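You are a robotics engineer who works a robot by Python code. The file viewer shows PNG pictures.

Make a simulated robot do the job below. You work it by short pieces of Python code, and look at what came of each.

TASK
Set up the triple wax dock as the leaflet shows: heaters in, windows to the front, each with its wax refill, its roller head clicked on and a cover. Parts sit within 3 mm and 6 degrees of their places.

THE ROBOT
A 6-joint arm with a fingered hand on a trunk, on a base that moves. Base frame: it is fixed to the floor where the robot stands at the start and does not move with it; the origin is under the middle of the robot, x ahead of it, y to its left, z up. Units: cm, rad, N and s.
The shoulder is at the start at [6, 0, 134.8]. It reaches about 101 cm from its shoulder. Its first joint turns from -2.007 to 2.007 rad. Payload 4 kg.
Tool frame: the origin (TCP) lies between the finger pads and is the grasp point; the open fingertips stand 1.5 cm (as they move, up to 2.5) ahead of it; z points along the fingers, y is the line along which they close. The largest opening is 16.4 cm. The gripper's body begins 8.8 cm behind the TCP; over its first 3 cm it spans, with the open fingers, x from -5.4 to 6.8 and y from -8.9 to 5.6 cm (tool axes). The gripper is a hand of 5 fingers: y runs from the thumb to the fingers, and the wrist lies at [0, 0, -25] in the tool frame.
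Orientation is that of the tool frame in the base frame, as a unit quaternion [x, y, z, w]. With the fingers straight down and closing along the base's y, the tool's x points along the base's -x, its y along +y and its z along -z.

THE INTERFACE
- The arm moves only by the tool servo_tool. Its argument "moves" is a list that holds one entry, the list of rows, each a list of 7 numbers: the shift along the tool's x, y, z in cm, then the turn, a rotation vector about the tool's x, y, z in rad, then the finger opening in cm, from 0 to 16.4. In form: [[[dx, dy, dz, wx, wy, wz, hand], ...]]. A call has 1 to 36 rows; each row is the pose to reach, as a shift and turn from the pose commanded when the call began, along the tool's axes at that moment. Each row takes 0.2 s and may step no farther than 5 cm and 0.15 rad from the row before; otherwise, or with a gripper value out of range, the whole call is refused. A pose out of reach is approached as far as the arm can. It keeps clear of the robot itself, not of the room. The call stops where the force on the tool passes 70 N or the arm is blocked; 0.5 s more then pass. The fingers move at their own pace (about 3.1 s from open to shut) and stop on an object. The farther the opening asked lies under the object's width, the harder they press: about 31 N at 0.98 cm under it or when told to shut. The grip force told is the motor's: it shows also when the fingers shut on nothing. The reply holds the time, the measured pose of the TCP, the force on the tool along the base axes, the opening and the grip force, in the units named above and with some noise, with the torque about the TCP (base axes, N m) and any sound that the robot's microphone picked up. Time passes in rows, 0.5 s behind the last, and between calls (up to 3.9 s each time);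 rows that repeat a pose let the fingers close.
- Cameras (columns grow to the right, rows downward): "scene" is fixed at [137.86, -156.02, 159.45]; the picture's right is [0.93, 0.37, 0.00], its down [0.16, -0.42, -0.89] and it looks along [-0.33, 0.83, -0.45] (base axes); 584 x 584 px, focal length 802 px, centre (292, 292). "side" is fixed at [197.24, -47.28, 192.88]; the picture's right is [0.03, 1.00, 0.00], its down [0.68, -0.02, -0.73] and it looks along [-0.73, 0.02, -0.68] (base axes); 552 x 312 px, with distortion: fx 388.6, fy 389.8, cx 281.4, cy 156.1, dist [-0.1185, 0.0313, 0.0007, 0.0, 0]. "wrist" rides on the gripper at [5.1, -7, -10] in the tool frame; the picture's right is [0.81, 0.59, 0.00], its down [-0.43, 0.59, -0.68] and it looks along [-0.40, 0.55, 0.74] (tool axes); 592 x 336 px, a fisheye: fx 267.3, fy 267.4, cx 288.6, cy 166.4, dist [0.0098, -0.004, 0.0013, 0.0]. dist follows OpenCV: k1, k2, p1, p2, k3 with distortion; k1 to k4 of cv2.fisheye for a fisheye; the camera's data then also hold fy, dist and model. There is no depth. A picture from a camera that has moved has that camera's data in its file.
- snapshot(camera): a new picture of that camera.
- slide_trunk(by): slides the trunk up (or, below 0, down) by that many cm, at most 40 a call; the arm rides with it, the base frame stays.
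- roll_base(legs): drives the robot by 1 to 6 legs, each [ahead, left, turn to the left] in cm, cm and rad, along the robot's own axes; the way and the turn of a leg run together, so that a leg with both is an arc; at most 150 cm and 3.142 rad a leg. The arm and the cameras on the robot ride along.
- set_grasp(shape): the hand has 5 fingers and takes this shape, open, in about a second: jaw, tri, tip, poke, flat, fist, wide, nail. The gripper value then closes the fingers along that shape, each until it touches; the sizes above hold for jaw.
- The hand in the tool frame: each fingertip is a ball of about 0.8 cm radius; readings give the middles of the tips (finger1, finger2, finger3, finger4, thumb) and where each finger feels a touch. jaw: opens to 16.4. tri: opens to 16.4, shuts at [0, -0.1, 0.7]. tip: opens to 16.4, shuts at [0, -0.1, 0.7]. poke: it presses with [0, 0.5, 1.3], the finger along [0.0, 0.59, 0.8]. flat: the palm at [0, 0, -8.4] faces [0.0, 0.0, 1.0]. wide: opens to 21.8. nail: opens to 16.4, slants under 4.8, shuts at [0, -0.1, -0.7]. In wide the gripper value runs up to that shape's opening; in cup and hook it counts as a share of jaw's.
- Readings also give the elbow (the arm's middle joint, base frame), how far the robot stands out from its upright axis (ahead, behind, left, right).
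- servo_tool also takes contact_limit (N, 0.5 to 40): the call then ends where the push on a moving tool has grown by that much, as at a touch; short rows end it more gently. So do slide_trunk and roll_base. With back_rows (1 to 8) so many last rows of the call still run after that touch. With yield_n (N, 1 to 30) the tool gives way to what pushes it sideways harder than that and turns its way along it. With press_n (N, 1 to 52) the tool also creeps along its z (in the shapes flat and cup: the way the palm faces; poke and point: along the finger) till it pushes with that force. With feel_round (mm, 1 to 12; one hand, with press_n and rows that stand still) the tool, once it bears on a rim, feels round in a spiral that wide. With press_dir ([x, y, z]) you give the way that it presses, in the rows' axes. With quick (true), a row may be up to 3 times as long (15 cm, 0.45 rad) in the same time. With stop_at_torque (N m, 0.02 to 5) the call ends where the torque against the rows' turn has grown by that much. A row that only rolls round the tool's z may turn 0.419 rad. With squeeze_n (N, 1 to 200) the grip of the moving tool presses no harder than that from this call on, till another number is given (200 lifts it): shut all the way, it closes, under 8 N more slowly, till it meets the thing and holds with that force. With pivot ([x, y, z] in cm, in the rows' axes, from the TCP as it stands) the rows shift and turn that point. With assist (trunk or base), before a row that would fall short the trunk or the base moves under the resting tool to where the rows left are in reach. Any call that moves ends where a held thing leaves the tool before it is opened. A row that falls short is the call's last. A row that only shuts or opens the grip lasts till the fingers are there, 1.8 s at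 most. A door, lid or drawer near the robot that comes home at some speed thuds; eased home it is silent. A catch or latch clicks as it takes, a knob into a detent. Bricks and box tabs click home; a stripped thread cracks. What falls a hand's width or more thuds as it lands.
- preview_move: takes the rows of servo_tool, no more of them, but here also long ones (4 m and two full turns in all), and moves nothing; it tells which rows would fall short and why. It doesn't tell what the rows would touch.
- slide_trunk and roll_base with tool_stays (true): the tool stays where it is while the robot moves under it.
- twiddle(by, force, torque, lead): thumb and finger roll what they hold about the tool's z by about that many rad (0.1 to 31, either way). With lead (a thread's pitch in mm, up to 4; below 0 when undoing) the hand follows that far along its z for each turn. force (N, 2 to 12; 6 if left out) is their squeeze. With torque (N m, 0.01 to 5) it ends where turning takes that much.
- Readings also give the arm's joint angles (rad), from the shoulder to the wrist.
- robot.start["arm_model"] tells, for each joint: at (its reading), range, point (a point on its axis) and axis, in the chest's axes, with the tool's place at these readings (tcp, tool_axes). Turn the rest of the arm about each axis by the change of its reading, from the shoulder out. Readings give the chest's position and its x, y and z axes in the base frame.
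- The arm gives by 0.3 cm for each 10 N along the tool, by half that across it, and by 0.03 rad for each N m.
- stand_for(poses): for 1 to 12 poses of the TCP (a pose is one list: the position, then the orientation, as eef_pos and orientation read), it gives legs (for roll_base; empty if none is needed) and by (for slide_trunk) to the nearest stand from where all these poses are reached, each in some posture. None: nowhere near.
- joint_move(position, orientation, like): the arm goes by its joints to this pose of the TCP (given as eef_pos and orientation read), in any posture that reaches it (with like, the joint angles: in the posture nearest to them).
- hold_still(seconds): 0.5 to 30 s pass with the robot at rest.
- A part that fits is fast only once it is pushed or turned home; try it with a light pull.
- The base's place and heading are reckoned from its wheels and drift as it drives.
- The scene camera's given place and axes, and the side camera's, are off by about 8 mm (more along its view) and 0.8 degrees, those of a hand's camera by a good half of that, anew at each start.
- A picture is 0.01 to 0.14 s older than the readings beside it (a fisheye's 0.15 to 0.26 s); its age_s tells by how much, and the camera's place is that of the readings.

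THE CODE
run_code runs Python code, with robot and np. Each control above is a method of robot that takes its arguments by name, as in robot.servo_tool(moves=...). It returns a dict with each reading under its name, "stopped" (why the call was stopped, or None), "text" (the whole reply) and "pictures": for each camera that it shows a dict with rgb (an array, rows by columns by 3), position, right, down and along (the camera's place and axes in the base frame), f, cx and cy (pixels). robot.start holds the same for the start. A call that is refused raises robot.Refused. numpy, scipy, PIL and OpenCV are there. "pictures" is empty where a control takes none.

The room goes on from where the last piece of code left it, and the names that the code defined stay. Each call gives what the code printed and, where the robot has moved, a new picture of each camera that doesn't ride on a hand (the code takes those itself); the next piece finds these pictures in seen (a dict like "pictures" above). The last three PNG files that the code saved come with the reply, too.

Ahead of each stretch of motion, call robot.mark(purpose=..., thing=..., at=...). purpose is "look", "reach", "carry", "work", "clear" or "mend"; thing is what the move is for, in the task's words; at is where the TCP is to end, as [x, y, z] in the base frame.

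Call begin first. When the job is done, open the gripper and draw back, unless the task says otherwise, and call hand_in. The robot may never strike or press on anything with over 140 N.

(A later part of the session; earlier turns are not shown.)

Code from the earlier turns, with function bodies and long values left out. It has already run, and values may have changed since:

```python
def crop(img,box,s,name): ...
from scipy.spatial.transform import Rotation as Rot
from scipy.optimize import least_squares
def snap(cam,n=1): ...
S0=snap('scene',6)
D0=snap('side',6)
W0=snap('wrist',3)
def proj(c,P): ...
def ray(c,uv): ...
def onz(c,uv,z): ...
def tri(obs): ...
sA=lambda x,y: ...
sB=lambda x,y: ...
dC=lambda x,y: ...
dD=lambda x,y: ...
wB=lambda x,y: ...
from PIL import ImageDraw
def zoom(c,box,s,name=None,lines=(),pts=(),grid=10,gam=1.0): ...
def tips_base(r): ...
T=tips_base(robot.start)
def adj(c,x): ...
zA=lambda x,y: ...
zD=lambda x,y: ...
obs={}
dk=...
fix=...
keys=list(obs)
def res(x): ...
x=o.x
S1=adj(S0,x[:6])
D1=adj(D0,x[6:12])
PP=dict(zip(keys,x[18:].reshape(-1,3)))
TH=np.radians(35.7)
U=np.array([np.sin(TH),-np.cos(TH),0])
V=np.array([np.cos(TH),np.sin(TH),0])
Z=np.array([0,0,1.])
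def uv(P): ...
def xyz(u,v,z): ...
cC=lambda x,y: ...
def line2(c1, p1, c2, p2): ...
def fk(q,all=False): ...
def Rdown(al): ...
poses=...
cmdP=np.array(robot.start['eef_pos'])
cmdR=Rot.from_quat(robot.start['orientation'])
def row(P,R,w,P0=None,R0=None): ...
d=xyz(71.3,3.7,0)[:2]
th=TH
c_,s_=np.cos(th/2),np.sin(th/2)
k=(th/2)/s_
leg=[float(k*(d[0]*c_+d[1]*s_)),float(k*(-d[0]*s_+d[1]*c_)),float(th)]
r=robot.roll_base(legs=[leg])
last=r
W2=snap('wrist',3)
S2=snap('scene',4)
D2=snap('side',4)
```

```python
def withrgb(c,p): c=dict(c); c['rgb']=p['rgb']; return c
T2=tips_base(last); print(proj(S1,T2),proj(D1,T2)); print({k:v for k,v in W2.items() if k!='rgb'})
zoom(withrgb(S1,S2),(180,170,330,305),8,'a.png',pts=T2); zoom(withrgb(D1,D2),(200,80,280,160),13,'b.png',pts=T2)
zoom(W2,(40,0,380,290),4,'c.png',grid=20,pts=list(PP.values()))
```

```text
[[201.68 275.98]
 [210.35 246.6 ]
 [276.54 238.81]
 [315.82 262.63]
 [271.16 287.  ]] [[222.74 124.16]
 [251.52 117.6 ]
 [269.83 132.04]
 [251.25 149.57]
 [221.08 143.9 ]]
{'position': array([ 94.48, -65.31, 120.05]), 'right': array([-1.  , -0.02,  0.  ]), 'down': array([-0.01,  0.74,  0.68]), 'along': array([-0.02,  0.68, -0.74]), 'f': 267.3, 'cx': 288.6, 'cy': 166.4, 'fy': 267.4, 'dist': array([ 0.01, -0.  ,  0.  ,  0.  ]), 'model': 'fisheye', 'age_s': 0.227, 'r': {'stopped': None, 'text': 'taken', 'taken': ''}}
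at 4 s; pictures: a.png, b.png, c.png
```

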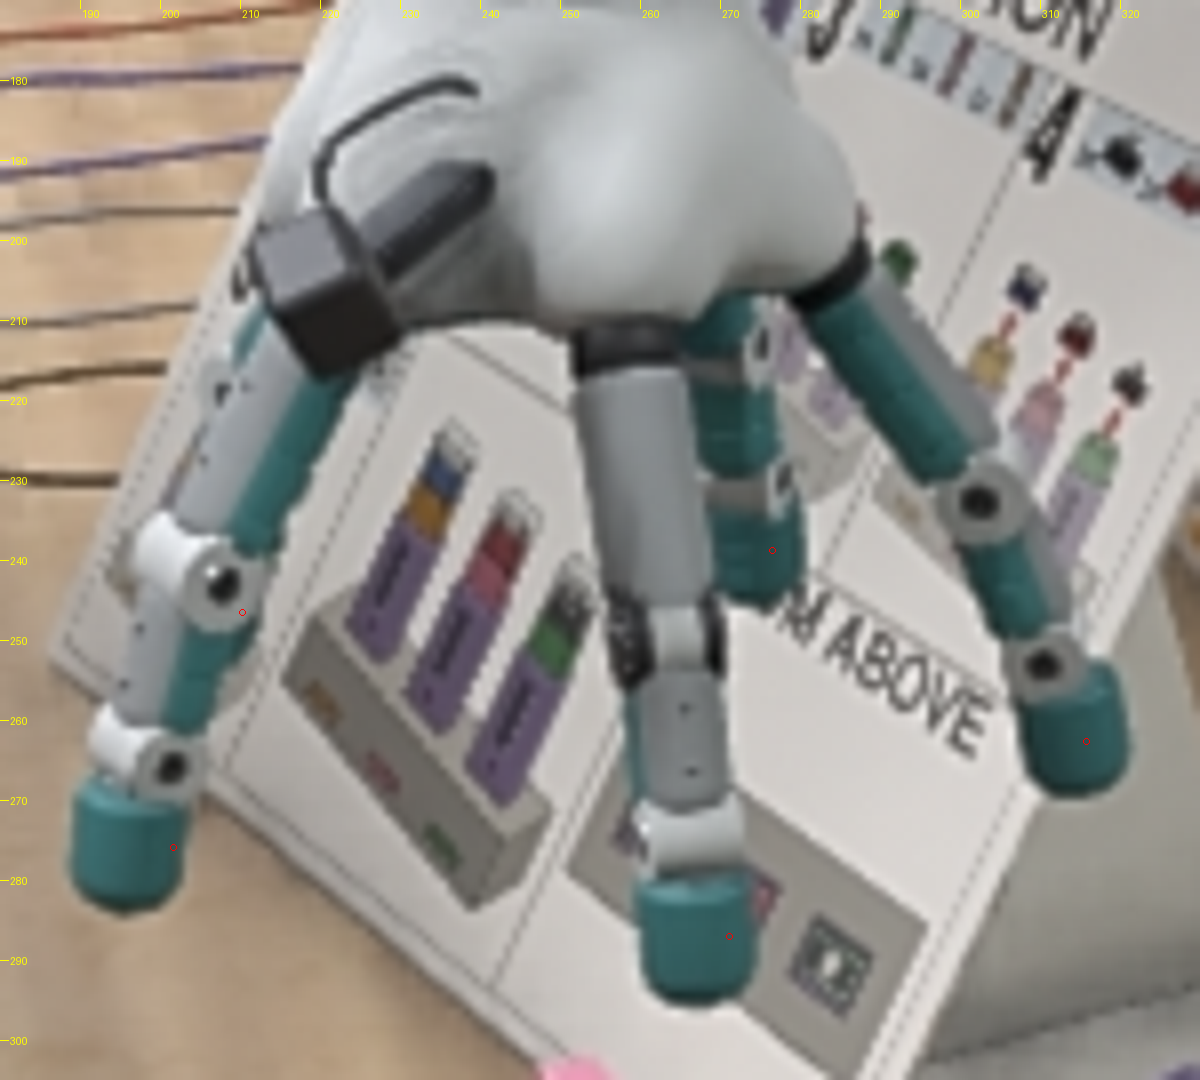

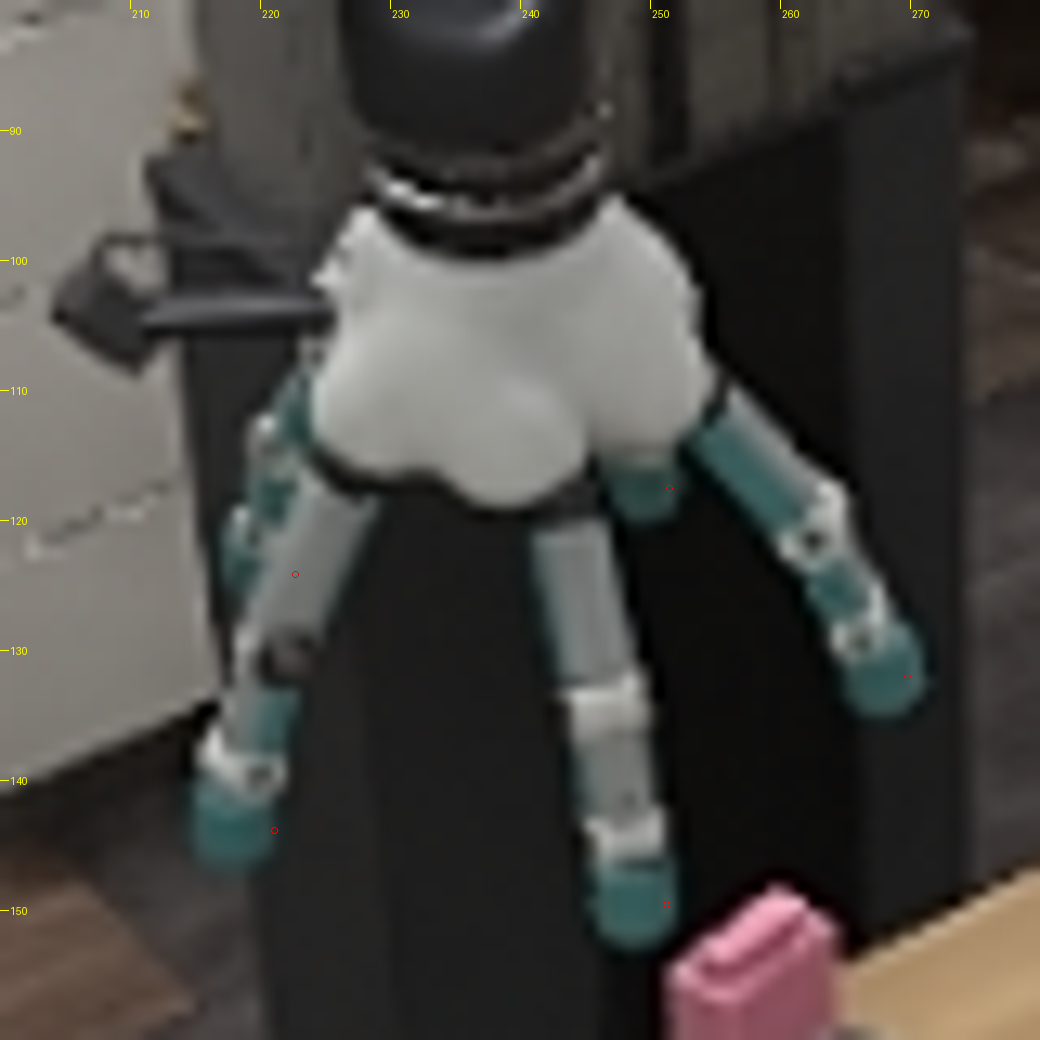

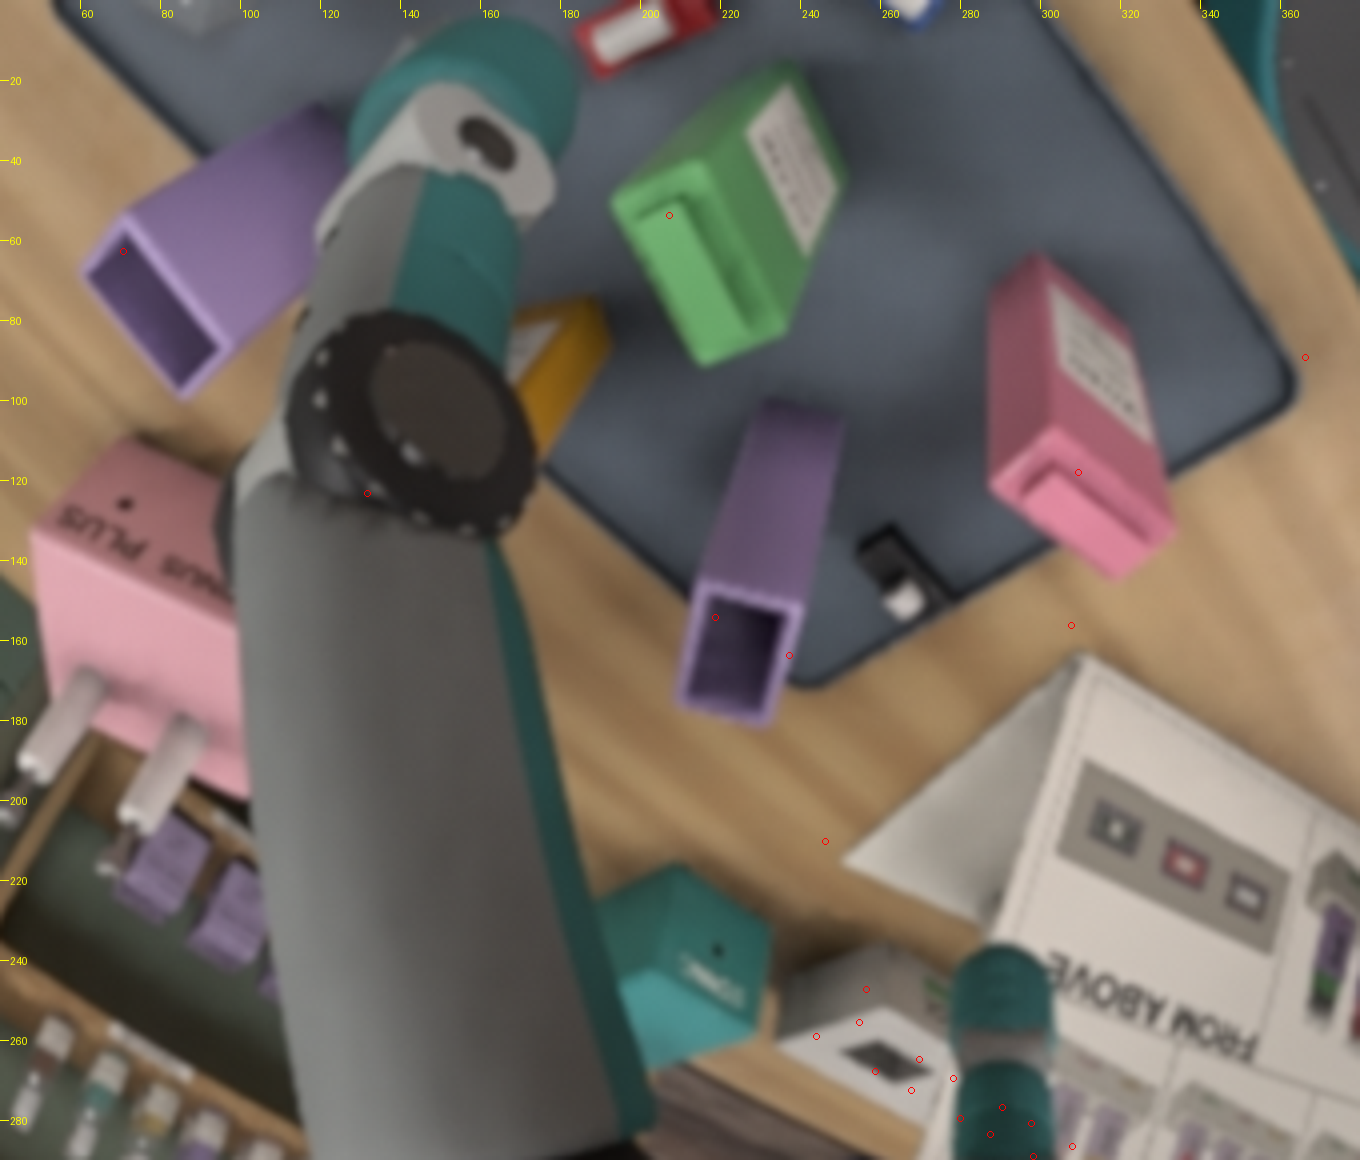

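```python
np.set_printoptions(precision=3,suppress=True,linewidth=170)
ims=[]
for i in range(3):
    p=robot.snapshot(camera='wrist')['pictures']['wrist']; print(p['position'],p['right'],p['down'],p['along']); ims.append(p['rgb'].astype(float))
print(np.std(ims[0]-ims[1]))
def camM(c): return Rot.from_matrix(np.stack([c['right'],c['down'],c['along']],1)).as_matrix()
for w,r in((W0,robot.start),(W2,last)):
    R=Rot.from_quat(r['orientation']); print(R.inv().apply(w['position']-r['eef_pos']),R.inv().as_matrix()@camM(w))
def adjW(c,x):   # correction in the camera's own axes
    c=dict(c); M=camM(c); c['position']=c['position']+M@x[:3]; M=M@Rot.from_rotvec(x[3:6]).as_matrix()
    c['right'],c['down'],c['along']=M[:,0],M[:,1],M[:,2]; return c
def mv(c,g,ctr=np.array([95,-50,0.])):   # old frame -> present frame
    R=Rot.from_rotvec([0,0,g[2]]).as_matrix(); t=ctr-R@ctr+[g[0],g[1],0]
    if not isinstance(c,dict): return c@R.T+t
    c=dict(c); c['position']=R@c['position']+t
    for k in('right','down','along'): c[k]=R@c[k]
    return c
wC=lambda x,y:np.array([40+x/4,y/4])
for k,p,s in (('pink',(1088,516),1),('green',(683,272),1),('hA',(741,650),.7),('hB',(156,303),.7),('leafBR',(1085,652),1),('foot',(843,860),1),('FR',(887,1007),1),('trayNW',(1295,392),2),('trayNE',(803,686),2)): obs[k]['X']=(wC(*p),s)
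obs['3BR']['X']=(wC(841,1053),1); obs['3FR']['X']=(wC(884,1039),1); obs['3FL']['X']=(wC(933,1069),1); obs['3BL']['X']=(wC(890,1084),1)
fix2=[('S',0,(195.8,277.5)),('S',4,(266.9,289)),('S',3,(314.2,263)),('S',2,(273.8,239.7)),('D',4,(217.8,143.8)),('D',3,(248.8,150)),('D',2,(268,132.2)),('D',1,(249.5,117.5))]
def res(x):
    cs={'S':adj(S0,x[:6]),'D':adj(D0,x[6:12]),'W':adjW(W0,x[12:18])}; g=x[18:21]; cs={k:mv(c,g) for k,c in cs.items()}; cs['X']=adjW(W2,x[12:18])
    P=x[21:].reshape(-1,3); r=[]
    for i,k in enumerate(keys):
        for c,(q,s) in obs[k].items(): r+=list((proj(cs[c],P[i])[0]-q)/s)
    for c,i,q in fix: r+=list((proj(cs[c],mv(T[i],g))[0]-q)/.7)
    for c,i,q in fix2: r+=list((proj(cs[c],T2[i])[0]-q)/.7)
    r+=list(x[0:3]/.7)+list(x[3:6]/.01)+list(x[6:9]/.7)+list(x[9:12]/.01)+list(x[12:15]/.35)+list(x[15:18]/.006)
    z=np.array([P[keys.index(k),2] for k in dk]); r+=list((z-z.mean())/.03)
    for gr in (['trayNW','traySW','traySE','trayNE'],['hA','hB','hC'],['pink','green','honey'],['leafTR','leafTL'],['leafBR','leafBL','foot','tabFL']):
        z=np.array([P[keys.index(k),2] for k in gr]); r+=list((z-z.mean())/.15)
    return np.array(r)
o=least_squares(res,np.r_[x[:12],np.zeros(9),np.array([PP[k] for k in keys]).ravel()]); x2=o.x; print(o.cost,x2[:21].reshape(7,3))
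g=x2[18:21]; S1=mv(adj(S0,x2[:6]),g); D1=mv(adj(D0,x2[6:12]),g); XW=x2[12:18]; PP=dict(zip(keys,x2[21:].reshape(-1,3)))
TH=np.radians(35.7)+g[2]; U=np.array([np.sin(TH),-np.cos(TH),0]); V=np.array([np.cos(TH),np.sin(TH),0])
for k in keys:
    if 'X' in obs[k]: print(k,uv(PP[k]),np.round(proj(adjW(W2,XW),PP[k])[0]-obs[k]['X'][0],1))
print('robot',uv(last['chest position']),np.degrees(TH),'edge',uv(PP['tabFL']))
ch=np.array(last['chest position']); sh=ch+5.89*np.array(last['chest axes'][0])
for k,P in (('s1',(PP['1FL']+PP['1BR'])/2),('cov2',PP['cov2']),('cov1',PP['cov1']),('hB',PP['hB'])): print(k,uv(P),np.linalg.norm((P-sh)[:2]))
```

```text
[ 94.48 -65.31 120.05] [-1.    -0.022  0.003] [-0.014  0.736  0.677] [-0.017  0.677 -0.736]
[ 94.48 -65.31 120.05] [-1.    -0.022  0.003] [-0.014  0.736  0.677] [-0.017  0.677 -0.736]
[ 94.48 -65.31 120.05] [-1.    -0.022  0.003] [-0.014  0.736  0.677] [-0.017  0.677 -0.736]
2.025256667891914
[ 5.19 -7.07 -9.86] [[ 0.81  -0.431 -0.399]
 [ 0.587  0.597  0.547]
 [ 0.002 -0.677  0.736]]
[ 5.235 -6.986 -9.98 ] [[ 0.809 -0.435 -0.396]
 [ 0.588  0.594  0.549]
 [-0.003 -0.677  0.736]]
37.55862349200996 [[ 0.222  0.976 -1.323]
 [-0.004  0.003 -0.008]
 [-0.291 -0.051 -0.643]
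 [ 0.002  0.006 -0.003]
 [-0.271 -0.096 -0.301]
 [ 0.007 -0.001  0.006]
 [ 0.184  1.066  0.01 ]]
leafBR [82.106 51.661 86.138] [-0.3 -0.5]
foot [76.817 69.849 85.996] [0.1 0. ]
pink [95.79  43.986 98.953] [-0.2 -0. ]
green [106.187  47.407  99.041] [0.2 0. ]
hA [96.474 55.414 96.939] [-0.2  0.2]
hB [116.148  60.651  96.953] [-0.2 -0.1]
trayNW [88.314 38.258 86.411] [ 2.2 -0.9]
FR [69.873 72.353 90.661] [-0.3 -0.7]
3FL [61.62  75.138 90.67 ] [1.1 0.4]
3BL [61.671 78.514 90.666] [ 1.2 -0.2]
3BR [67.074 78.463 90.665] [-0.8 -0.6]
3FR [67.14  75.11  90.667] [-1.1 -0.7]
trayNE [87.819 62.428 86.463] [ 0.4 -0.8]
robot [ 70.017   4.819 134.83 ] 36.294690357821175 edge [-24.978  34.707  85.901]
s1 [46.451 76.771 90.667] 70.1048630030364
cov2 [125.31   58.248  89.224] 73.00088131718684
cov1 [126.079  48.298  89.27 ] 67.58613888133608
hB [116.148  60.651  96.953] 68.06045314957471
at 4 s; pictures: none, as the robot has not moved
```

```python
from scipy.ndimage import map_coordinates, gaussian_filter
E3=np.eye(3)
def boxedges(sx,sy,z0,z1,rho=0.,which='tvb',inner=False,c=(0,0)):
    # edges as (A,B,n1,n2,rho,inner)
    out=[]; hx,hy=sx/2-rho,sy/2-rho; a,b=z0+rho,z1-rho; c=np.array([c[0],c[1],0.])
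    for s in(1,-1):
        for zz,nz,k in((b,1,'t'),(a,-1,'b')):
            if k in which:
                out.append((c+[-hx,s*hy,zz],c+[hx,s*hy,zz],s*E3[1],nz*E3[2],rho,inner))
                out.append((c+[s*hx,-hy,zz],c+[s*hx,hy,zz],s*E3[0],nz*E3[2],rho,inner))
        if 'v' in which:
            for t in(1,-1): out.append((c+[s*hx,t*hy,a],c+[s*hx,t*hy,b],s*E3[0],t*E3[1],rho,inner))
    return out
DIM=dict(hL=5.4,hW=3.2,hH=10.7,hl=4.9,hw=2.7,rL=4.8,rW=2.4,rH=12.0,nL=3.6,nW=1.3,nH=.8,sL=5.55,sW=3.37,pitch=8.95,dL=28.7,dW=8.9,dH=4.6,
         bL=4.4,bW=2.0,bH=1.1,cL=5.2,cW=2.8,cH=3.0,zt=86.25)
def model(kind,D):
    if kind=='heater': return boxedges(D['hL'],D['hW'],0,D['hH'],.05,'tv')+boxedges(D['hl'],D['hw'],0,D['hH'],0,'t',True),[(D['hL'],D['hW'],0,D['hH'])]
    if kind=='refill': return boxedges(D['rL'],D['rW'],0,D['rH'],.25,'tvb')+boxedges(D['nL'],D['nW'],D['rH']-.3,D['rH']+D['nH'],.12,'t'),[(D['rL'],D['rW'],0,D['rH']),(D['nL'],D['nW'],D['rH'],D['rH']+D['nH'])]
    if kind=='dock':
        e=boxedges(D['dL'],D['dW'],-D['dH'],0,0,'t')
        for i in(-1,0,1): e+=boxedges(D['sL'],D['sW'],0,0,0,'t',True,c=(i*D['pitch'],0))
        return e,[(D['dL'],D['dW'],-D['dH'],0)]
    if kind=='head': return boxedges(D['bL'],D['bW'],0,D['bH'],.08,'tvb'),[(D['bL'],D['bW'],0,D['bH']),(D['bL']*.8,1.3,D['bH'],D['bH']+1.5)]
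    if kind=='cover': return boxedges(D['cL'],D['cW'],0,D['cH'],0.02,'tvb'),[]
def Rz(a): return Rot.from_rotvec([0,0,a]).as_matrix()
def tabR(yaw): return np.stack([U,V,Z],1)@Rz(yaw)   # object x along u at yaw 0
def hitbox(C,P,R,t,b,shr):
    o=(C-t)@R; d=(P-C)@R; lo=np.array([-b[0]/2+shr,-b[1]/2+shr,b[2]+shr]); hi=np.array([b[0]/2-shr,b[1]/2-shr,b[3]-shr])
    with np.errstate(all='ignore'): t1=(lo-o)/d; t2=(hi-o)/d
    tn=np.minimum(t1,t2).max(1); tf=np.maximum(t1,t2).min(1); return (tn<tf)&(tn<1)&(tf>0)
def hitcaps(C,P,caps):
    h=np.zeros(len(P),bool); d=P-C; L=np.linalg.norm(d,axis=1); d=d/L[:,None]
    for A,B,rad in caps:
        for s in np.linspace(0,1,max(2,int(np.linalg.norm(B-A)/.4))):
            q=A+s*(B-A)-C; tt=np.clip(d@q,0,L); h|=np.linalg.norm(q-d*tt[:,None],axis=1)<rad
    return h
def edgepts(e,R,t,C,fr):
    A,B,n1,n2,rho,inner=e; A=R@A+t; B=R@B+t; d=(B-A)/np.linalg.norm(B-A); P=A+np.outer(fr,B-A)
    if rho>0:
        m=R@(n1+n2); v=C-(A+B)/2; n=np.cross(d,v); n/=np.linalg.norm(n); n*=np.sign(n@m)
        f1,f2=(R@n1)@v,(R@n2)@v
        P=P+rho*(n if f1*f2<0 else m/np.linalg.norm(m))
    return P,d
def measure(c,objs,D,names,rng=3.,caps=(),step=2.5,thr=4.,mask=None,crease=False):
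    # objs: name->(kind,R,t). Gives (name,edge index,fractions,found pixels,normals,weights)
    img=gaussian_filter(c['rgb'].astype(np.float32),(.5,.5,0)); C=c['position']; out=[]; Hh,Ww=img.shape[:2]
    mods={k:model(o[0],D) for k,o in objs.items()}
    for nm in names:
        kind,R,t=objs[nm]
        for ei,e in enumerate(mods[nm][0]):
            v=C-(R@((e[0]+e[1])/2)+t); v/=np.linalg.norm(v); f1,f2=(R@e[2])@v,(R@e[3])@v
            if e[5]:
                if f2<.1: continue
            else:
                if max(f1,f2)<.03: continue
                if min(f1,f2)>0 and not(kind=='dock' or crease): continue
            P,d=edgepts(e,R,t,C,np.array([0,1.]))
            if ((P-C)@c['along']).min()<.5: continue
            q=proj(c,P); L=np.linalg.norm(q[1]-q[0])
            if L<5: continue
            n=max(2,int((L-3.6)/step)+1); fr=np.linspace(1.8/L,1-1.8/L,n); P,d=edgepts(e,R,t,C,fr)
            q=proj(c,P); tg=proj(c,P+.01*d)-q; tg/=np.linalg.norm(tg,axis=1,keepdims=True); nr=np.stack([-tg[:,1],tg[:,0]],1)
            ok=(q[:,0]>4)&(q[:,0]<Ww-4)&(q[:,1]>4)&(q[:,1]<Hh-4)
            if c.get('model')=='fisheye': ok&=np.hypot(q[:,0]-c['cx'],q[:,1]-c['cy'])<280
            pxs=np.linalg.norm(P-C,axis=1).mean()/c['f']
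            for k,(kk,R2,t2) in objs.items():
                for b in mods[k][1]: ok&=~hitbox(C,P,R2,t2,b,(.2 if k==nm else -min(1.5*pxs,.25)) if not(k!=nm and hitbox(P.mean(0)+[0,0,1e-3],P.mean(0)[None],R2,t2,b,-.3)[0]) else .05)
            if len(caps): ok&=~hitcaps(C,P,caps)
            if mask is not None: ok&=~mask[np.clip(q[:,1].astype(int),0,Hh-1),np.clip(q[:,0].astype(int),0,Ww-1)]
            if ok.sum()<1: continue
            fr,q,nr,tg=fr[ok],q[ok],nr[ok],tg[ok]; s=np.arange(-rng-1,rng+1.01,.25)
            prof=0
            for a in(-1,0,1):
                X=q[:,None,:]+s[None,:,None]*nr[:,None,:]+a*tg[:,None,:]-.5
                prof=prof+np.stack([map_coordinates(img[...,k],[X[...,1],X[...,0]],order=1,mode='nearest') for k in range(3)],-1)/3
            G=prof[:,4:]-prof[:,:-4]; sg=s[2:-2]
            if e[5]:   # an opening: bright outside, dark inside
                outw=np.sign(((proj(c,P[ok]+.05*(R@e[2]))-q)*nr).sum(1)); Gm=np.maximum(G.mean(2)*outw[:,None],0)
            else: Gm=np.linalg.norm(G,axis=2)/1.73
            F=[];Q=[];N=[];Wt=[]
            for i in range(len(fr)):
                gm=Gm[i]; pk=[j for j in range(1,len(gm)-1) if gm[j]>=gm[j-1] and gm[j]>gm[j+1] and gm[j]>thr]
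                if not pk: continue
                j=max(pk,key=lambda j:gm[j]**.5*np.exp(-.5*(sg[j]/(.6*rng))**2))
                lo,hi=max(j-3,0),min(j+4,len(gm)); pf=np.polyfit(sg[lo:hi]-sg[j],gm[lo:hi],2); off=sg[j]+(np.clip(-pf[1]/2/pf[0],-.4,.4) if pf[0]<0 else 0)
                F.append(fr[i]);Q.append(q[i]+off*nr[i]);N.append(nr[i]);Wt.append(min(1,gm[j]/15))
            if F: out.append((nm,ei,np.array(F),np.array(Q),np.array(N),np.array(Wt)/max(1,(len(F)/6)**.5)))
    return out
def eres(c,objs,D,ms,mods=None,raw=False):
    mods=mods or {}; r=[]
    for nm,ei,fr,Q,N,Wt in ms:
        kind,R,t=objs[nm]
        if kind not in mods: mods[kind]=model(kind,D)
        P,_=edgepts(mods[kind][0][ei],R,t,c['position'],fr); r.append(((proj(c,P)-Q)*N).sum(1)*(1 if raw else Wt))
    return np.concatenate(r) if r else np.zeros(0)
def show(c,objs,D,ms,box,s,name,gam=.85,full=()):
    im=zoom(c,box,s,grid=20,gam=gam); d=ImageDraw.Draw(im); o=np.array(box[:2])
    for nm in full:
        kind,R,t=objs[nm]
        for e in model(kind,D)[0]:
            P,_=edgepts(e,R,t,c['position'],np.linspace(0,1,6)); d.line([tuple(p) for p in (proj(c,P)-o)*s],fill=(0,255,255))
    for nm,ei,fr,Q,N,Wt in ms:
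        kind,R,t=objs[nm]; P,_=edgepts(model(kind,D)[0][ei],R,t,c['position'],np.linspace(0,1,6))
        d.line([tuple(p) for p in (proj(c,P)-o)*s],fill=(255,0,0))
        for p in (Q-o)*s: d.ellipse([p[0]-1.5,p[1]-1.5,p[0]+1.5,p[1]+1.5],fill=(255,255,0))
    if name: im.save(name)
    return im
def yaw2(c,p1,p2,z):
    a=uv(onz(c,[p1,p2],z)); d=a[1]-a[0]; return np.arctan2(d[1],d[0]),a.mean(0),np.linalg.norm(d)
S1['rgb']=S0['rgb']; D1['rgb']=D0['rgb']
Y={'hA':(sB(527,153),sB(620,103),97),'hB':(sB(813,343),sB(853,422),97),'hC':(sB(440,473),sB(572,532),97),
 'pink':(sB(172,100),sB(220,152),98.2),'green':(sB(357,225),sB(355,283),98.2),'honey':(sB(650,213),sB(780,222),98.2),
 'blue':(sB(196,595),sB(258,652),86.25),'cov1':(sB(510,825),sB(632,880),89.25),'cov2':(sB(828,740),sB(912,815),89.25)}
for k,(a,b,z) in Y.items(): y,m,l=yaw2(S1,a,b,z); print(k,np.degrees(y).round(1),m,round(l,2),uv(PP[k]))
X2=adjW(W2,XW)
print('black',uv(onz(X2,[wC(903,601)],88.3)),uv(onz(D1,[dD(1022,380)],88.3)),yaw2(D1,dD(1000,436),dD(1072,392),86.25))
print('red',uv(onz(X2,[wC(630,38)],88.3)),uv(onz(D1,[dD(551,502)],88.3)),yaw2(X2,wC(597,57),wC(668,18),88.3))
print('cov3',uv(onz(S1,[sB(665,585)],89.25)),yaw2(S1,sB(660,540),sB(715,612),89.25))
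```

```text
hA 122.4 [97.612 56.412 97.   ] 5.13 [96.474 55.414 96.939]
hB -5.5 [115.962  59.242  97.   ] 4.72 [116.148  60.651  96.953]
hC 36.1 [119.727  47.371  97.   ] 4.98 [118.999  48.559  96.999]
pink 11.1 [96.122 42.931 98.2  ] 4.32 [95.79  43.986 98.953]
green -15.2 [106.249  46.185  98.2  ] 3.79 [106.187  47.407  99.041]
honey 66.8 [107.058  58.383  98.2  ] 4.35 [106.209  58.847  99.035]
blue 19.7 [108.968  40.926  86.25 ] 3.9 [108.363  41.689  88.516]
cov1 39.6 [126.639  47.415  89.25 ] 4.26 [126.079  48.298  89.27 ]
cov2 15.8 [125.646  57.133  89.25 ] 4.15 [125.31   58.248  89.224]
black [[89.964 55.064 88.3  ]] [[90.452 54.85  88.3  ]] (np.float64(-3.1088252251846114), array([90.035, 55.437, 86.25 ]), np.float64(4.401031601069332))
red [[111.565  48.499  88.3  ]] [[111.733  47.984  88.3  ]] (np.float64(-1.8078148960345224), array([111.537,  48.444,  88.3  ]), np.float64(2.5041473206417373))
cov3 [[114.69   54.341  89.25 ]] (np.float64(0.09928197280644428), array([114.371,  55.208,  89.25 ]), np.float64(4.308740486699021))
at 4 s; pictures: none, as the robot has not moved
```

```python
KIND=dict(hA='heater',hB='heater',hC='heater',pink='refill',green='refill',honey='refill',blue='head',red='head',black='head',cov1='cover',cov2='cover',cov3='cover',dock='dock')
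POSE=dict(hA=[96.47,55.41,122.4],hB=[116.15,60.65,-5.5],hC=[119,48.56,36.1],pink=[95.79,43.99,11.1],green=[106.19,47.41,-15.2],honey=[106.21,58.85,66.8],
 blue=[108.36,41.7,19.7],red=[111.6,48.3,76.4],black=[90.1,54.95,2],cov1=[126.08,48.3,39.6],cov2=[125.31,58.25,15.8],cov3=[114.7,54.3,5.7],dock=[55.4,76.78,0.2])
DIM.update(zd=90.67,hL=5.3,hW=3.1,hl=4.8,hw=2.6,rL=4.5,rW=2.3,bL=4.3,bW=1.9,cL=4.7,cW=2.6)
def mkobjs(PO,D): return {k:(KIND[k],tabR(np.radians(p[2])),xyz(p[0],p[1],D['zd'] if k=='dock' else D['zt'])) for k,p in PO.items()}
def handcaps(r,wrist=False):
    R=Rot.from_quat(r['orientation']); p=np.array(r['eef_pos']); caps=[]
    for tp in np.array(r['fingertips']):
        rr=np.hypot(*tp[:2]); e=np.r_[tp[:2]/rr,0]; b=e*4.1+[0,0,-9.6]; d=e*(rr+.0)+[0,0,tp[2]-2.2]
        L=np.linalg.norm(d-b); n=np.cross(np.cross(d-b,e),d-b); n/=np.linalg.norm(n)
        a=(5.6**2-3.4**2+L*L)/2/L; k=b+(d-b)/L*a+n*np.sqrt(max(0,5.6**2-a*a))
        W=lambda q:p+R.apply(q)
        caps+=[(W(tp),W(d),1.15),(W(d),W(k),1.2),(W(k),W(b),1.3)]
    if not wrist: caps+=[(p+R.apply([0,0,-12]),p+R.apply([0,0,-13]),6.),(p+R.apply([0,0,-15]),p+R.apply([0,0,-28]),5.),(p+R.apply([5.1,-7,-10]),p+R.apply([5.5,-7.6,-11.5]),2.2)]
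    return caps
# views: cam id, picture, names, hand capsules, objects present
VIEWS=[dict(id='S',pic=S0,names=['hA','hB','hC','pink','green','honey','dock','blue'],caps=[]),
       dict(id='D',pic=D0,names=['hA','hB','hC','pink','green','honey','dock','blue','red','black'],caps=[]),
       dict(id='W',pic=W2,names=['hA','hB','pink','green','dock','black','red'],caps=handcaps(last,True))]
SB,DB=dict(S1),dict(D1); CAL=dict(S=np.zeros(6),D=np.zeros(6),W=XW.copy())
TIPS=[(c,T2[i],q) for c,i,q in fix2]
def camof(v,CAL):
    if v['id']=='W': return adjW(v['pic'],CAL['W']+v.get('dx',0))
    c=adj(SB if v['id']=='S' else DB,CAL[v['id']]); c['rgb']=v['pic']['rgb']; return c
def bundle(free_pose,free_dim,iters=3,rngs=(3,2.5,2),views=None,freecal=True):
    views=views or VIEWS
    for it in range(iters):
        objs=mkobjs(POSE,DIM)
        for v in views:
            ob={k:o for k,o in objs.items() if k not in v.get('gone',())}
            v['ms']=measure(camof(v,CAL),ob,DIM,v['names'],rng=rngs[min(it,len(rngs)-1)]*(1.3 if v['id']=='W' else .8),caps=v['caps'],mask=v.get('mask'))
        wv=[v for v in views if v['id']=='W']
        x0=np.r_[CAL['S'],CAL['D'],CAL['W'],np.ravel([POSE[k] for k in free_pose]),[DIM[k] for k in free_dim],np.ravel([v.get('dx',np.zeros(6)) for v in wv])]
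        def unpack(x):
            C=dict(S=x[:6],D=x[6:12],W=x[12:18]); PO=dict(POSE); D=dict(DIM); i=18
            for k in free_pose: PO[k]=list(x[i:i+3]); i+=3
            for k in free_dim: D[k]=x[i]; i+=1
            for v in wv: v['dx']=x[i:i+6]; i+=6
            return C,PO,D
        def f(x):
            C,PO,D=unpack(x); ob=mkobjs(PO,D); mods={}; r=[eres(camof(v,C),ob,D,v['ms'],mods)/(.4 if v['id']=='W' else .25) for v in views]
            r=np.concatenate(r); r=np.sign(r)*np.sqrt(2*np.log1p(r*r/2))
            cs={'S':adj(SB,C['S']),'D':adj(DB,C['D'])}
            pr=[(proj(cs[c],P)[0]-q)/.7 for c,P,q in TIPS]+[C['S']/([.5]*3+[.005]*3),C['D']/([.5]*3+[.005]*3),C['W']/([.3]*3+[.006]*3)]+[v['dx']/([.04]*3+[.0012]*3) for v in wv]
            if not freecal: pr.append((x[:18]-x0[:18])*1e4)
            n=18+3*len(free_pose)+len(free_dim); pr.append((x[18:n]-x0[18:n])*.3)
            return np.concatenate([r]+pr)
        o=least_squares(f,x0,x_scale='jac',max_nfev=8); C,PO,D=unpack(o.x); CAL.update(C); POSE.update(PO); DIM.update(D)
        ob=mkobjs(POSE,DIM); print('cost',round(o.cost,1),[(v['id'],len(e),round(float(np.median(abs(e))),2)) for v in views for e in [eres(camof(v,CAL),ob,DIM,v['ms'],raw=True)] if len(e)])
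    sd=np.sqrt(np.diag(np.linalg.inv(o.jac.T@o.jac))); i=18
    for k in free_pose: print(k,np.round(POSE[k],2),sd[i:i+3].round(2)); i+=3
    print({k:(round(float(DIM[k]),2),round(float(sd[i+j]),2)) for j,k in enumerate(free_dim)}); print(CAL, sd[12:18])
import time; t0=time.time()
bundle(['hA','hB','hC','pink','green','honey','dock','blue','red','black'],['hL','hW','hH','hl','hw','rL','rW','rH','nL','nW','nH','sL','sW','pitch','dL','dW','zd','zt','bL','bW']); print(time.time()-t0)
ob=mkobjs(POSE,DIM)
show(camof(VIEWS[0],CAL),ob,DIM,VIEWS[0]['ms'],(230,290,440,510),6,'a.png',full=['cov1','cov2','cov3']); show(camof(VIEWS[1],CAL),ob,DIM,VIEWS[1]['ms'],(180,140,305,250),10,'b.png',full=['cov1','cov2']); show(camof(VIEWS[2],CAL),ob,DIM,VIEWS[2]['ms'],(40,0,380,290),4,'c.png')
```

```text
cost 473.8 [('S', 558, 0.17), ('D', 278, 0.15), ('W', 417, 0.34)]
cost 378.3 [('S', 584, 0.16), ('D', 274, 0.12), ('W', 412, 0.29)]
cost 326.3 [('S', 576, 0.15), ('D', 273, 0.12), ('W', 407, 0.24)]
hA [ 96.66  55.48 125.51] [0.12 0.06 0.36]
hB [116.15  60.67  -8.47] [0.11 0.08 0.29]
hC [118.96  48.51  33.8 ] [0.11 0.06 0.46]
pink [95.94 44.02 13.6 ] [0.12 0.06 0.47]
green [106.22  47.35 -15.62] [0.11 0.05 0.42]
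honey [106.25  58.74  61.62] [0.12 0.07 0.63]
dock [55.52 76.69  0.05] [0.23 0.15 0.15]
blue [108.48  41.72  15.7 ] [0.14 0.07 1.63]
red [110.25  43.16  72.31] [1.03 3.18 3.33]
black [90.21 54.9   0.21] [0.14 0.08 1.29]
{'hL': (5.25, 0.03), 'hW': (3.1, 0.02), 'hH': (10.95, 0.04), 'hl': (4.47, 0.02), 'hw': (2.32, 0.02), 'rL': (4.56, 0.02), 'rW': (2.26, 0.02), 'rH': (12.25, 0.05), 'nL': (4.12, 0.06), 'nW': (1.68, 0.05), 'nH': (0.47, 0.04), 'sL': (5.42, 0.05), 'sW': (3.29, 0.03), 'pitch': (8.92, 0.04), 'dL': (28.79, 0.11), 'dW': (8.9, 0.04), 'zd': (90.71, 0.11), 'zt': (86.14, 0.11), 'bL': (4.18, 0.07), 'bW': (1.84, 0.05)}
{'S': array([-0.14 ,  0.301, -0.221,  0.   ,  0.   , -0.   ]), 'D': array([-0.375, -0.163, -0.124,  0.002, -0.001,  0.   ]), 'W': array([-0.382, -0.49 , -0.277,  0.003,  0.   ,  0.001])} [0.093 0.076 0.115 0.002 0.002 0.002]
36.251489877700806
at 4 s; pictures: a.png, b.png, c.png
```

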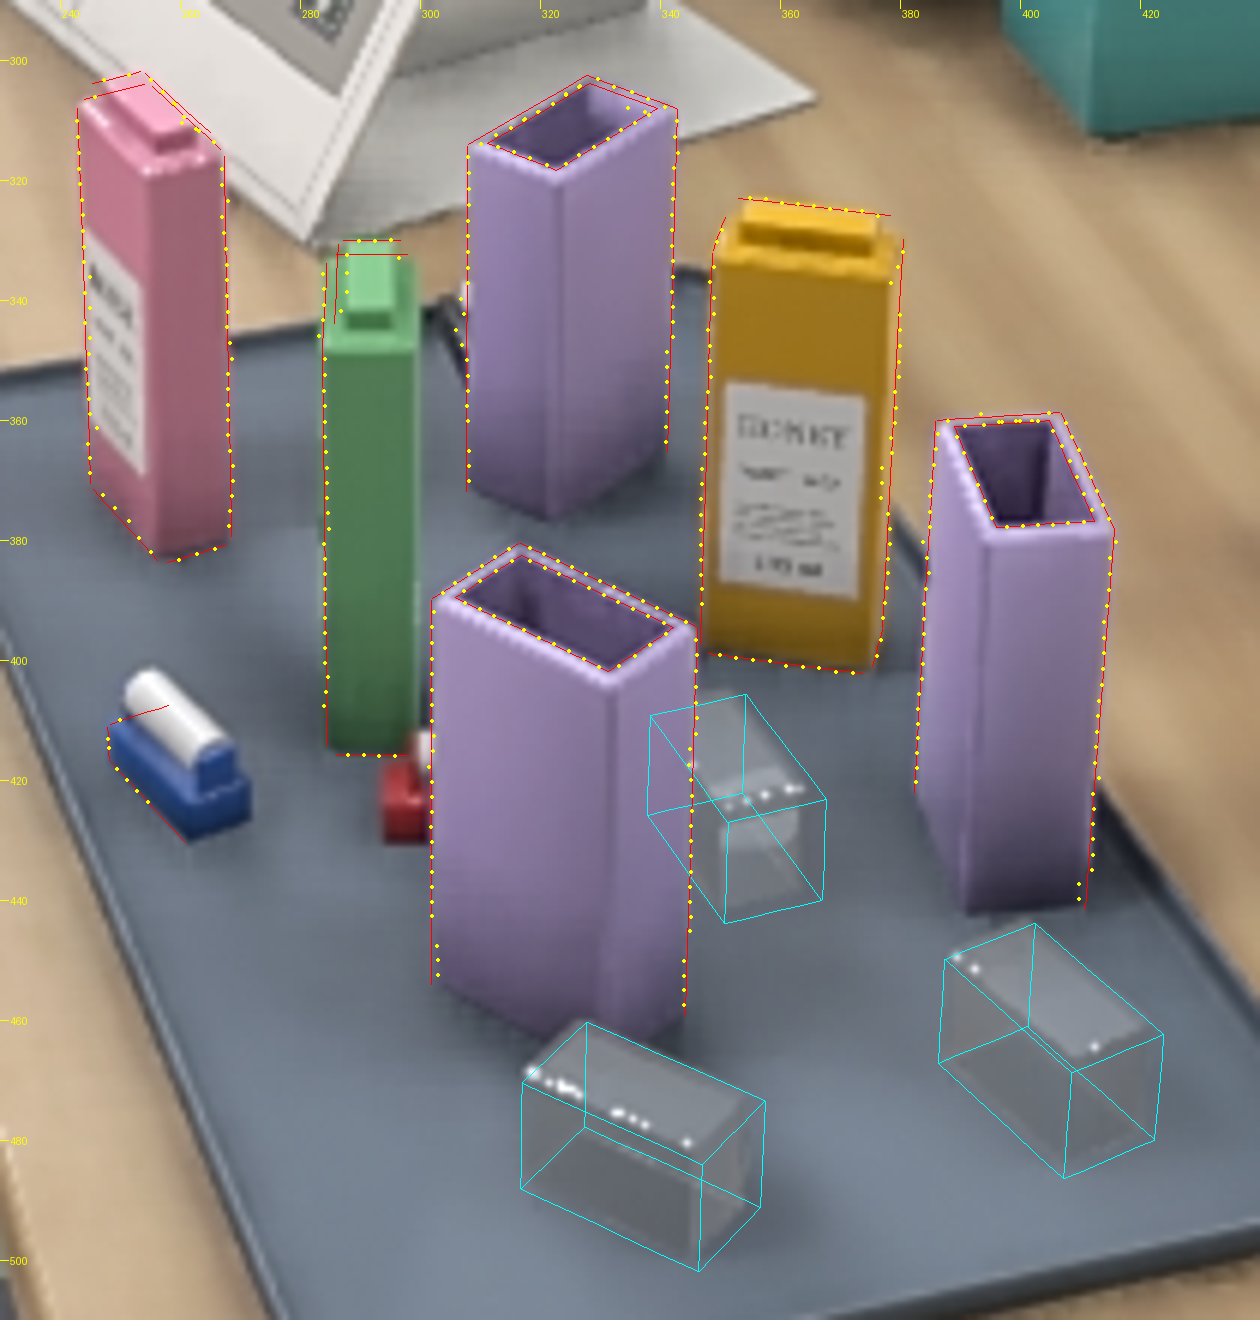

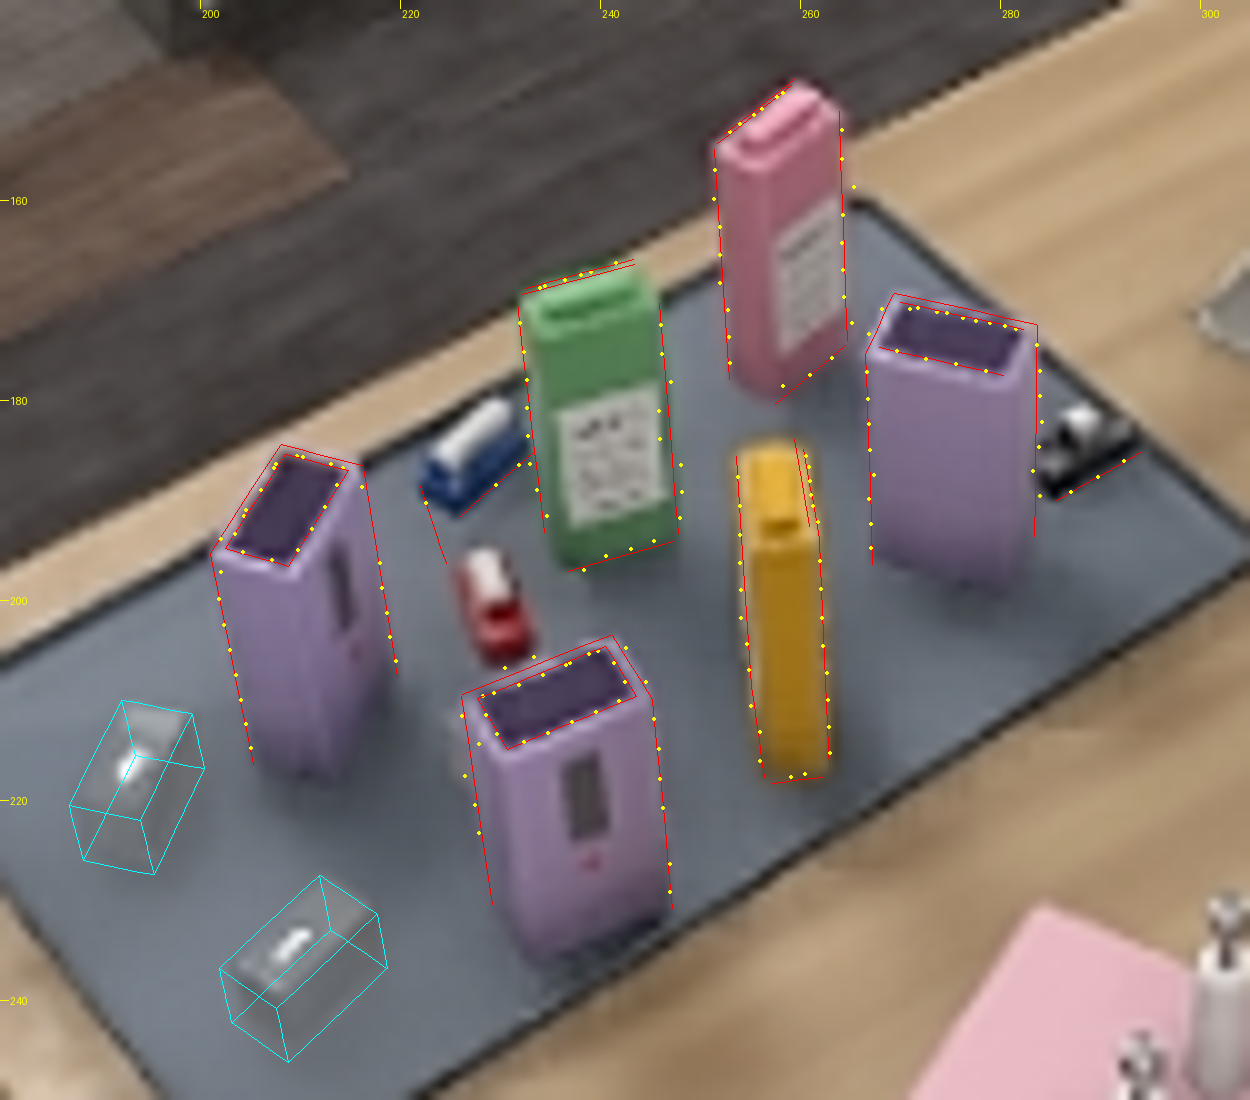

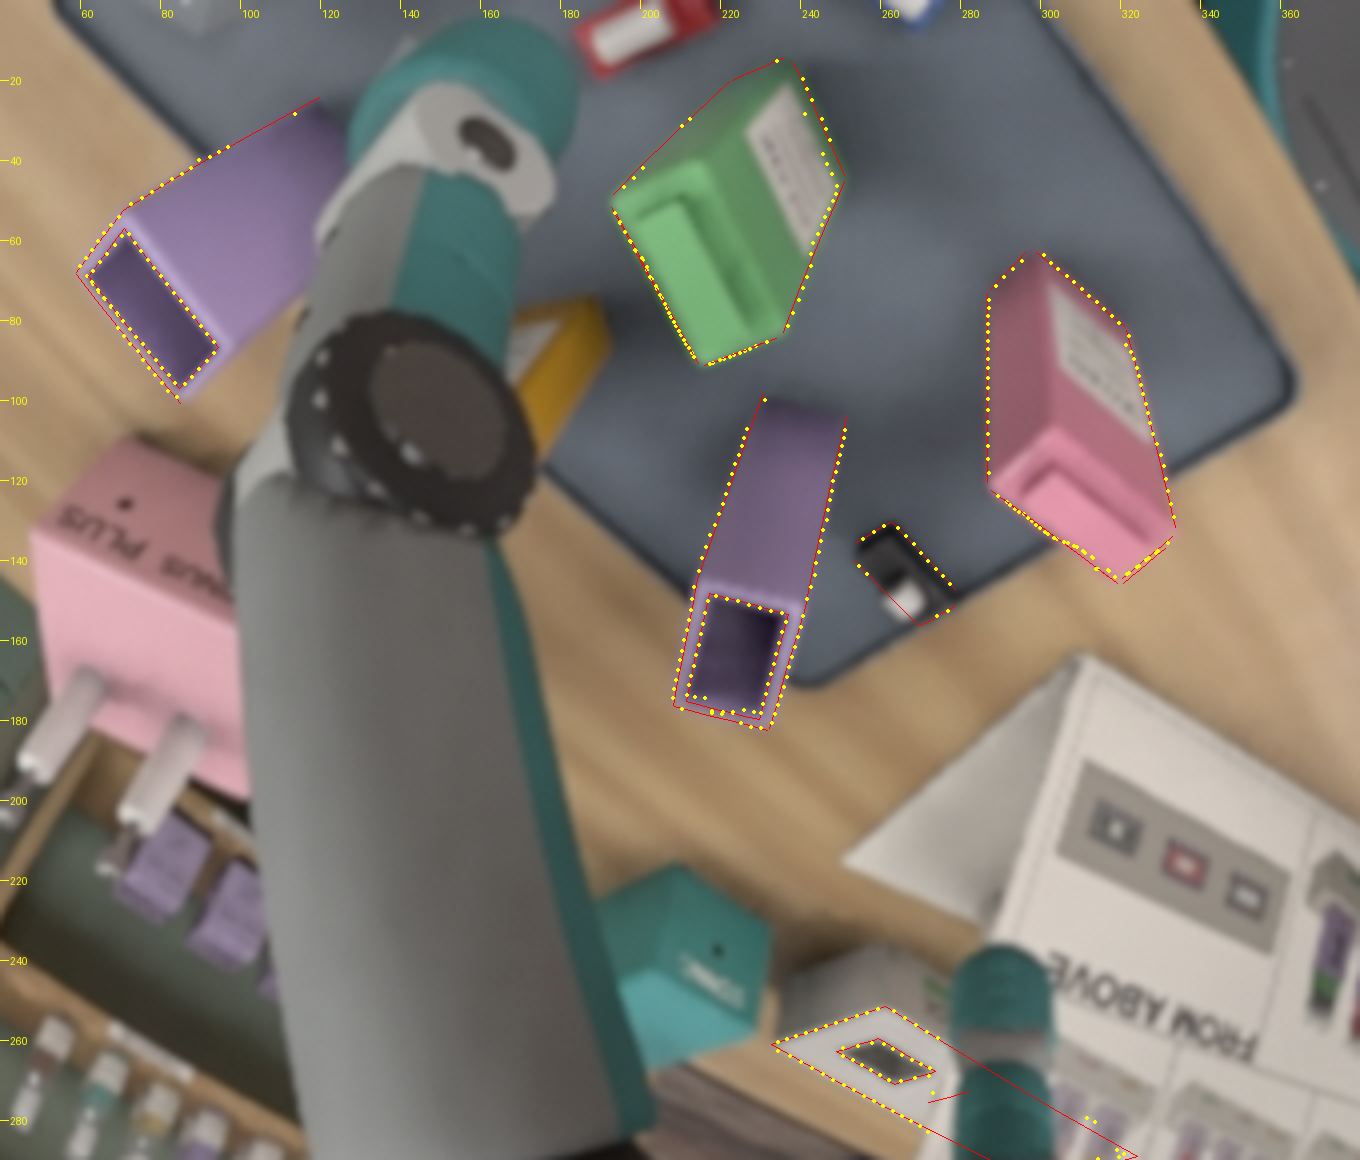

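```python
POSE['red']=[111.6,48.3,74]; DIM.update(nL=3.3,nW=1.2,nH=.6)
from scipy.interpolate import PchipInterpolator
def alpha_of(R):
    y=R.apply([0,1,0]); return np.arctan2(-y@U,y@V)
class St: pass
st=St(); st.P=np.array(last['eef_pos']); st.al=alpha_of(Rot.from_quat(last['orientation'])); st.tilt=np.zeros(2); st.w=16.4; LOG=[]
def Rt(al,tilt): return Rot.from_rotvec(tilt[0]*U+tilt[1]*V)*Rdown(al)
def cur(): return np.r_[uv(st.P),np.degrees(st.al),st.w,np.degrees(st.tilt)]
def torows(K):   # K rows: u,v,z,alpha(deg),w,tilt about u,tilt about v (deg)
    R0=Rt(st.al,st.tilt); rows=[]
    for k in K:
        rw=row(xyz(*k[:3]),Rt(np.radians(k[3]),np.radians(k[5:7])),float(np.clip(k[4],0,16.4)),st.P,R0)
        da=st.al-np.radians(k[3]); rv=np.array(rw[3:6]); n=np.linalg.norm(rv)
        if abs(da)>2 and rv[2]*da<0: rv=rv/n*(n-2*np.pi); rw[3:6]=[float(a) for a in rv]
        rows.append(rw)
    return rows
def fill(k,prev):
    k=list(k)+[None]*(7-len(k)); return np.array([p if a is None else a for a,p in zip(k,prev)],float)
def plan(keys,vmax=4.2,wmax=.14,rnd=2.5,ease=2.5):
    K=[cur()]
    for k in keys: K.append(fill(k,K[-1]))
    K=np.array(K); sc=np.array([1/vmax]*3+[np.pi/180/wmax,0,np.pi/180/wmax,np.pi/180/wmax])
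    def seg(K):
        d=np.diff(K,axis=0)*sc; return np.maximum(np.maximum(np.linalg.norm(d[:,:3],axis=1),np.linalg.norm(d[:,[3,5,6]],axis=1)),np.abs(np.diff(K[:,4]))/1.1)+1e-6
    Q=[K[0]]
    for i in range(1,len(K)-1):   # round the corners
        la,lb=np.linalg.norm(K[i,:3]-K[i-1,:3]),np.linalg.norm(K[i+1,:3]-K[i,:3])
        a=K[i]+(K[i-1]-K[i])*min(.45,rnd/max(la,1e-6)); b=K[i]+(K[i+1]-K[i])*min(.45,rnd/max(lb,1e-6))
        for s in np.linspace(0,1,9): Q.append((1-s)**2*a+2*s*(1-s)*K[i]+s*s*b)
    Q.append(K[-1]); Q=np.array(Q); s=np.r_[0,np.cumsum(seg(Q))]; L=s[-1]
    n=int(np.ceil(L+min(ease,max(1,L)*1.5))); ta=min(n-L,n/2); tt=np.linspace(0,n,n*50+1); vel=np.minimum(1,np.minimum(tt,n-tt)/max(ta,1e-6)); S=np.r_[0,np.cumsum((vel[1:]+vel[:-1])/2)]; S=S/S[-1]*L
    return np.stack([np.interp(S[50::50],s,Q[:,j]) for j in range(7)],1)
def meas(r):
    R=Rot.from_quat(r['orientation']); al=alpha_of(R); al+=2*np.pi*np.round((st.al-al)/2/np.pi); z=R.apply([0,0,1])
    return np.r_[uv(r['eef_pos']),np.degrees(al),r['width'],np.degrees(z@V),np.degrees(-z@U)]
def run(K,quiet=False,**kw):
    global last
    K=np.asarray(K); assert len(K)<=36,len(K)
    r=robot.servo_tool(moves=[torows(K)],**kw); last=r; k=K[-1]
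    st.P=xyz(*k[:3]); st.al=np.radians(k[3]); st.w=float(k[4]); st.tilt=np.radians(k[5:7]); m=meas(r)
    LOG.append((k.copy(),m,r['stopped'],kw,r['joint angles'],r['force']))
    if r['stopped'] or any(a in kw for a in('press_n','yield_n','feel_round')): st.P=xyz(*m[:3]); st.al=np.radians(m[3])
    if not quiet: print('n',len(K),'cmd',k.round(2),'\n   got',m.round(2),'F',uv(r['force']).round(1),'Tq',uv(r['wrist_torque']).round(2),'grip',r['finger_force'],'stop:',r['stopped'])
    return r
def go(keys,vmax=4.2,wmax=.14,rnd=2.5,ease=2.5,**kw):
    K=plan(keys,vmax,wmax,rnd,ease)
    if len(K)>36:
        h=len(K)//2; run(K[:h],**kw); K=K[h:]
    return run(K,**kw)
def mark(p,t,k): robot.mark(purpose=p,thing=t,at=[float(a) for a in xyz(*k[:3])])
def wsnap(n=3):
    p=snap('wrist',n); p['read']=last; return p
def campose(p):  # the tool's pose that the wrist picture's data imply
    Mc=np.array([[.81,.59,0],[-.43,.59,-.68],[-.40,.55,.74]]).T
    return p['position'],camM(p)
print(cur())
a=POSE['hA']; mark('reach','heater',(a[0],a[1],95.9))
K=plan([(a[0],a[1],104.0,a[2]-180,8.4)]); print(len(K),robot.preview_move(moves=[torows(K)])['text'])
r=run(K); print(r['text'])
W3=wsnap(); S3=snap('scene',3); D3=snap('side',3); R3=last
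zoom(W3,(0,0,592,336),2.5,'a.png',grid=50); zoom(withrgb(camof(VIEWS[0],CAL),S3),(250,170,400,330),7,'b.png',pts=tips_base(last))
```

```text
[101.487  42.601 110.07   91.01   16.4     0.      0.   ]
21 every row is in reach
fingertips at the last pose, as now bent (base frame): [[101.8, -36.2, 103.4], [110.4, -42.4, 103.4], [107.1, -52.5, 103.4], [96.5, -52.4, 103.4], [93.3, -42.4, 103.4]]
n 21 cmd [ 96.66  55.48 104.   -54.49   8.4    0.     0.  ] 
   got [ 96.77  55.46 104.27 -54.27   8.34  -0.23  -0.11] F [-0.   0.6 -0.2] Tq [0.01 0.02 0.03] grip 0.1 stop: None
time: 9.3
eef_pos: [101.98, -45.17, 104.27]
orientation: [0.809, 0.588, -0.002, 0.001]
force: [0.5, 0.4, -0.2]
wrist_torque: [0.02, 0.0, 0.03]
width: 8.34
finger_force: 0.1
shape: jaw
fingertips: [[4.68, -1.53, 0.8], [2.84, 4.05, 0.65], [-2.89, 4.01, 0.66], [-4.67, -1.56, 0.66], [-0.02, -4.96, 0.64]]
joint angles: [0.555, 0.679, 0.0, 1.838, -0.007, 0.627, 0.414]
elbow: [75.01, -47.58, 159.74]
joints allow a turn about the tool's z of: [2.618, -3.316]
trunk travel left (down, up): [-87.6, 11.4]
robot x, y, heading: [45.53, -53.62, 0.651]
stands out: [58.4, 31.1, 31.1, 35.8]
chest position: [45.44, -53.62, 134.78]
chest axes: [[0.7952, 0.6063, -0.0014], [-0.6063, 0.7952, 0.0002], [0.0013, 0.0007, 1.0]]
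at 9 s; pictures: scene, side, a.png, b.png
```

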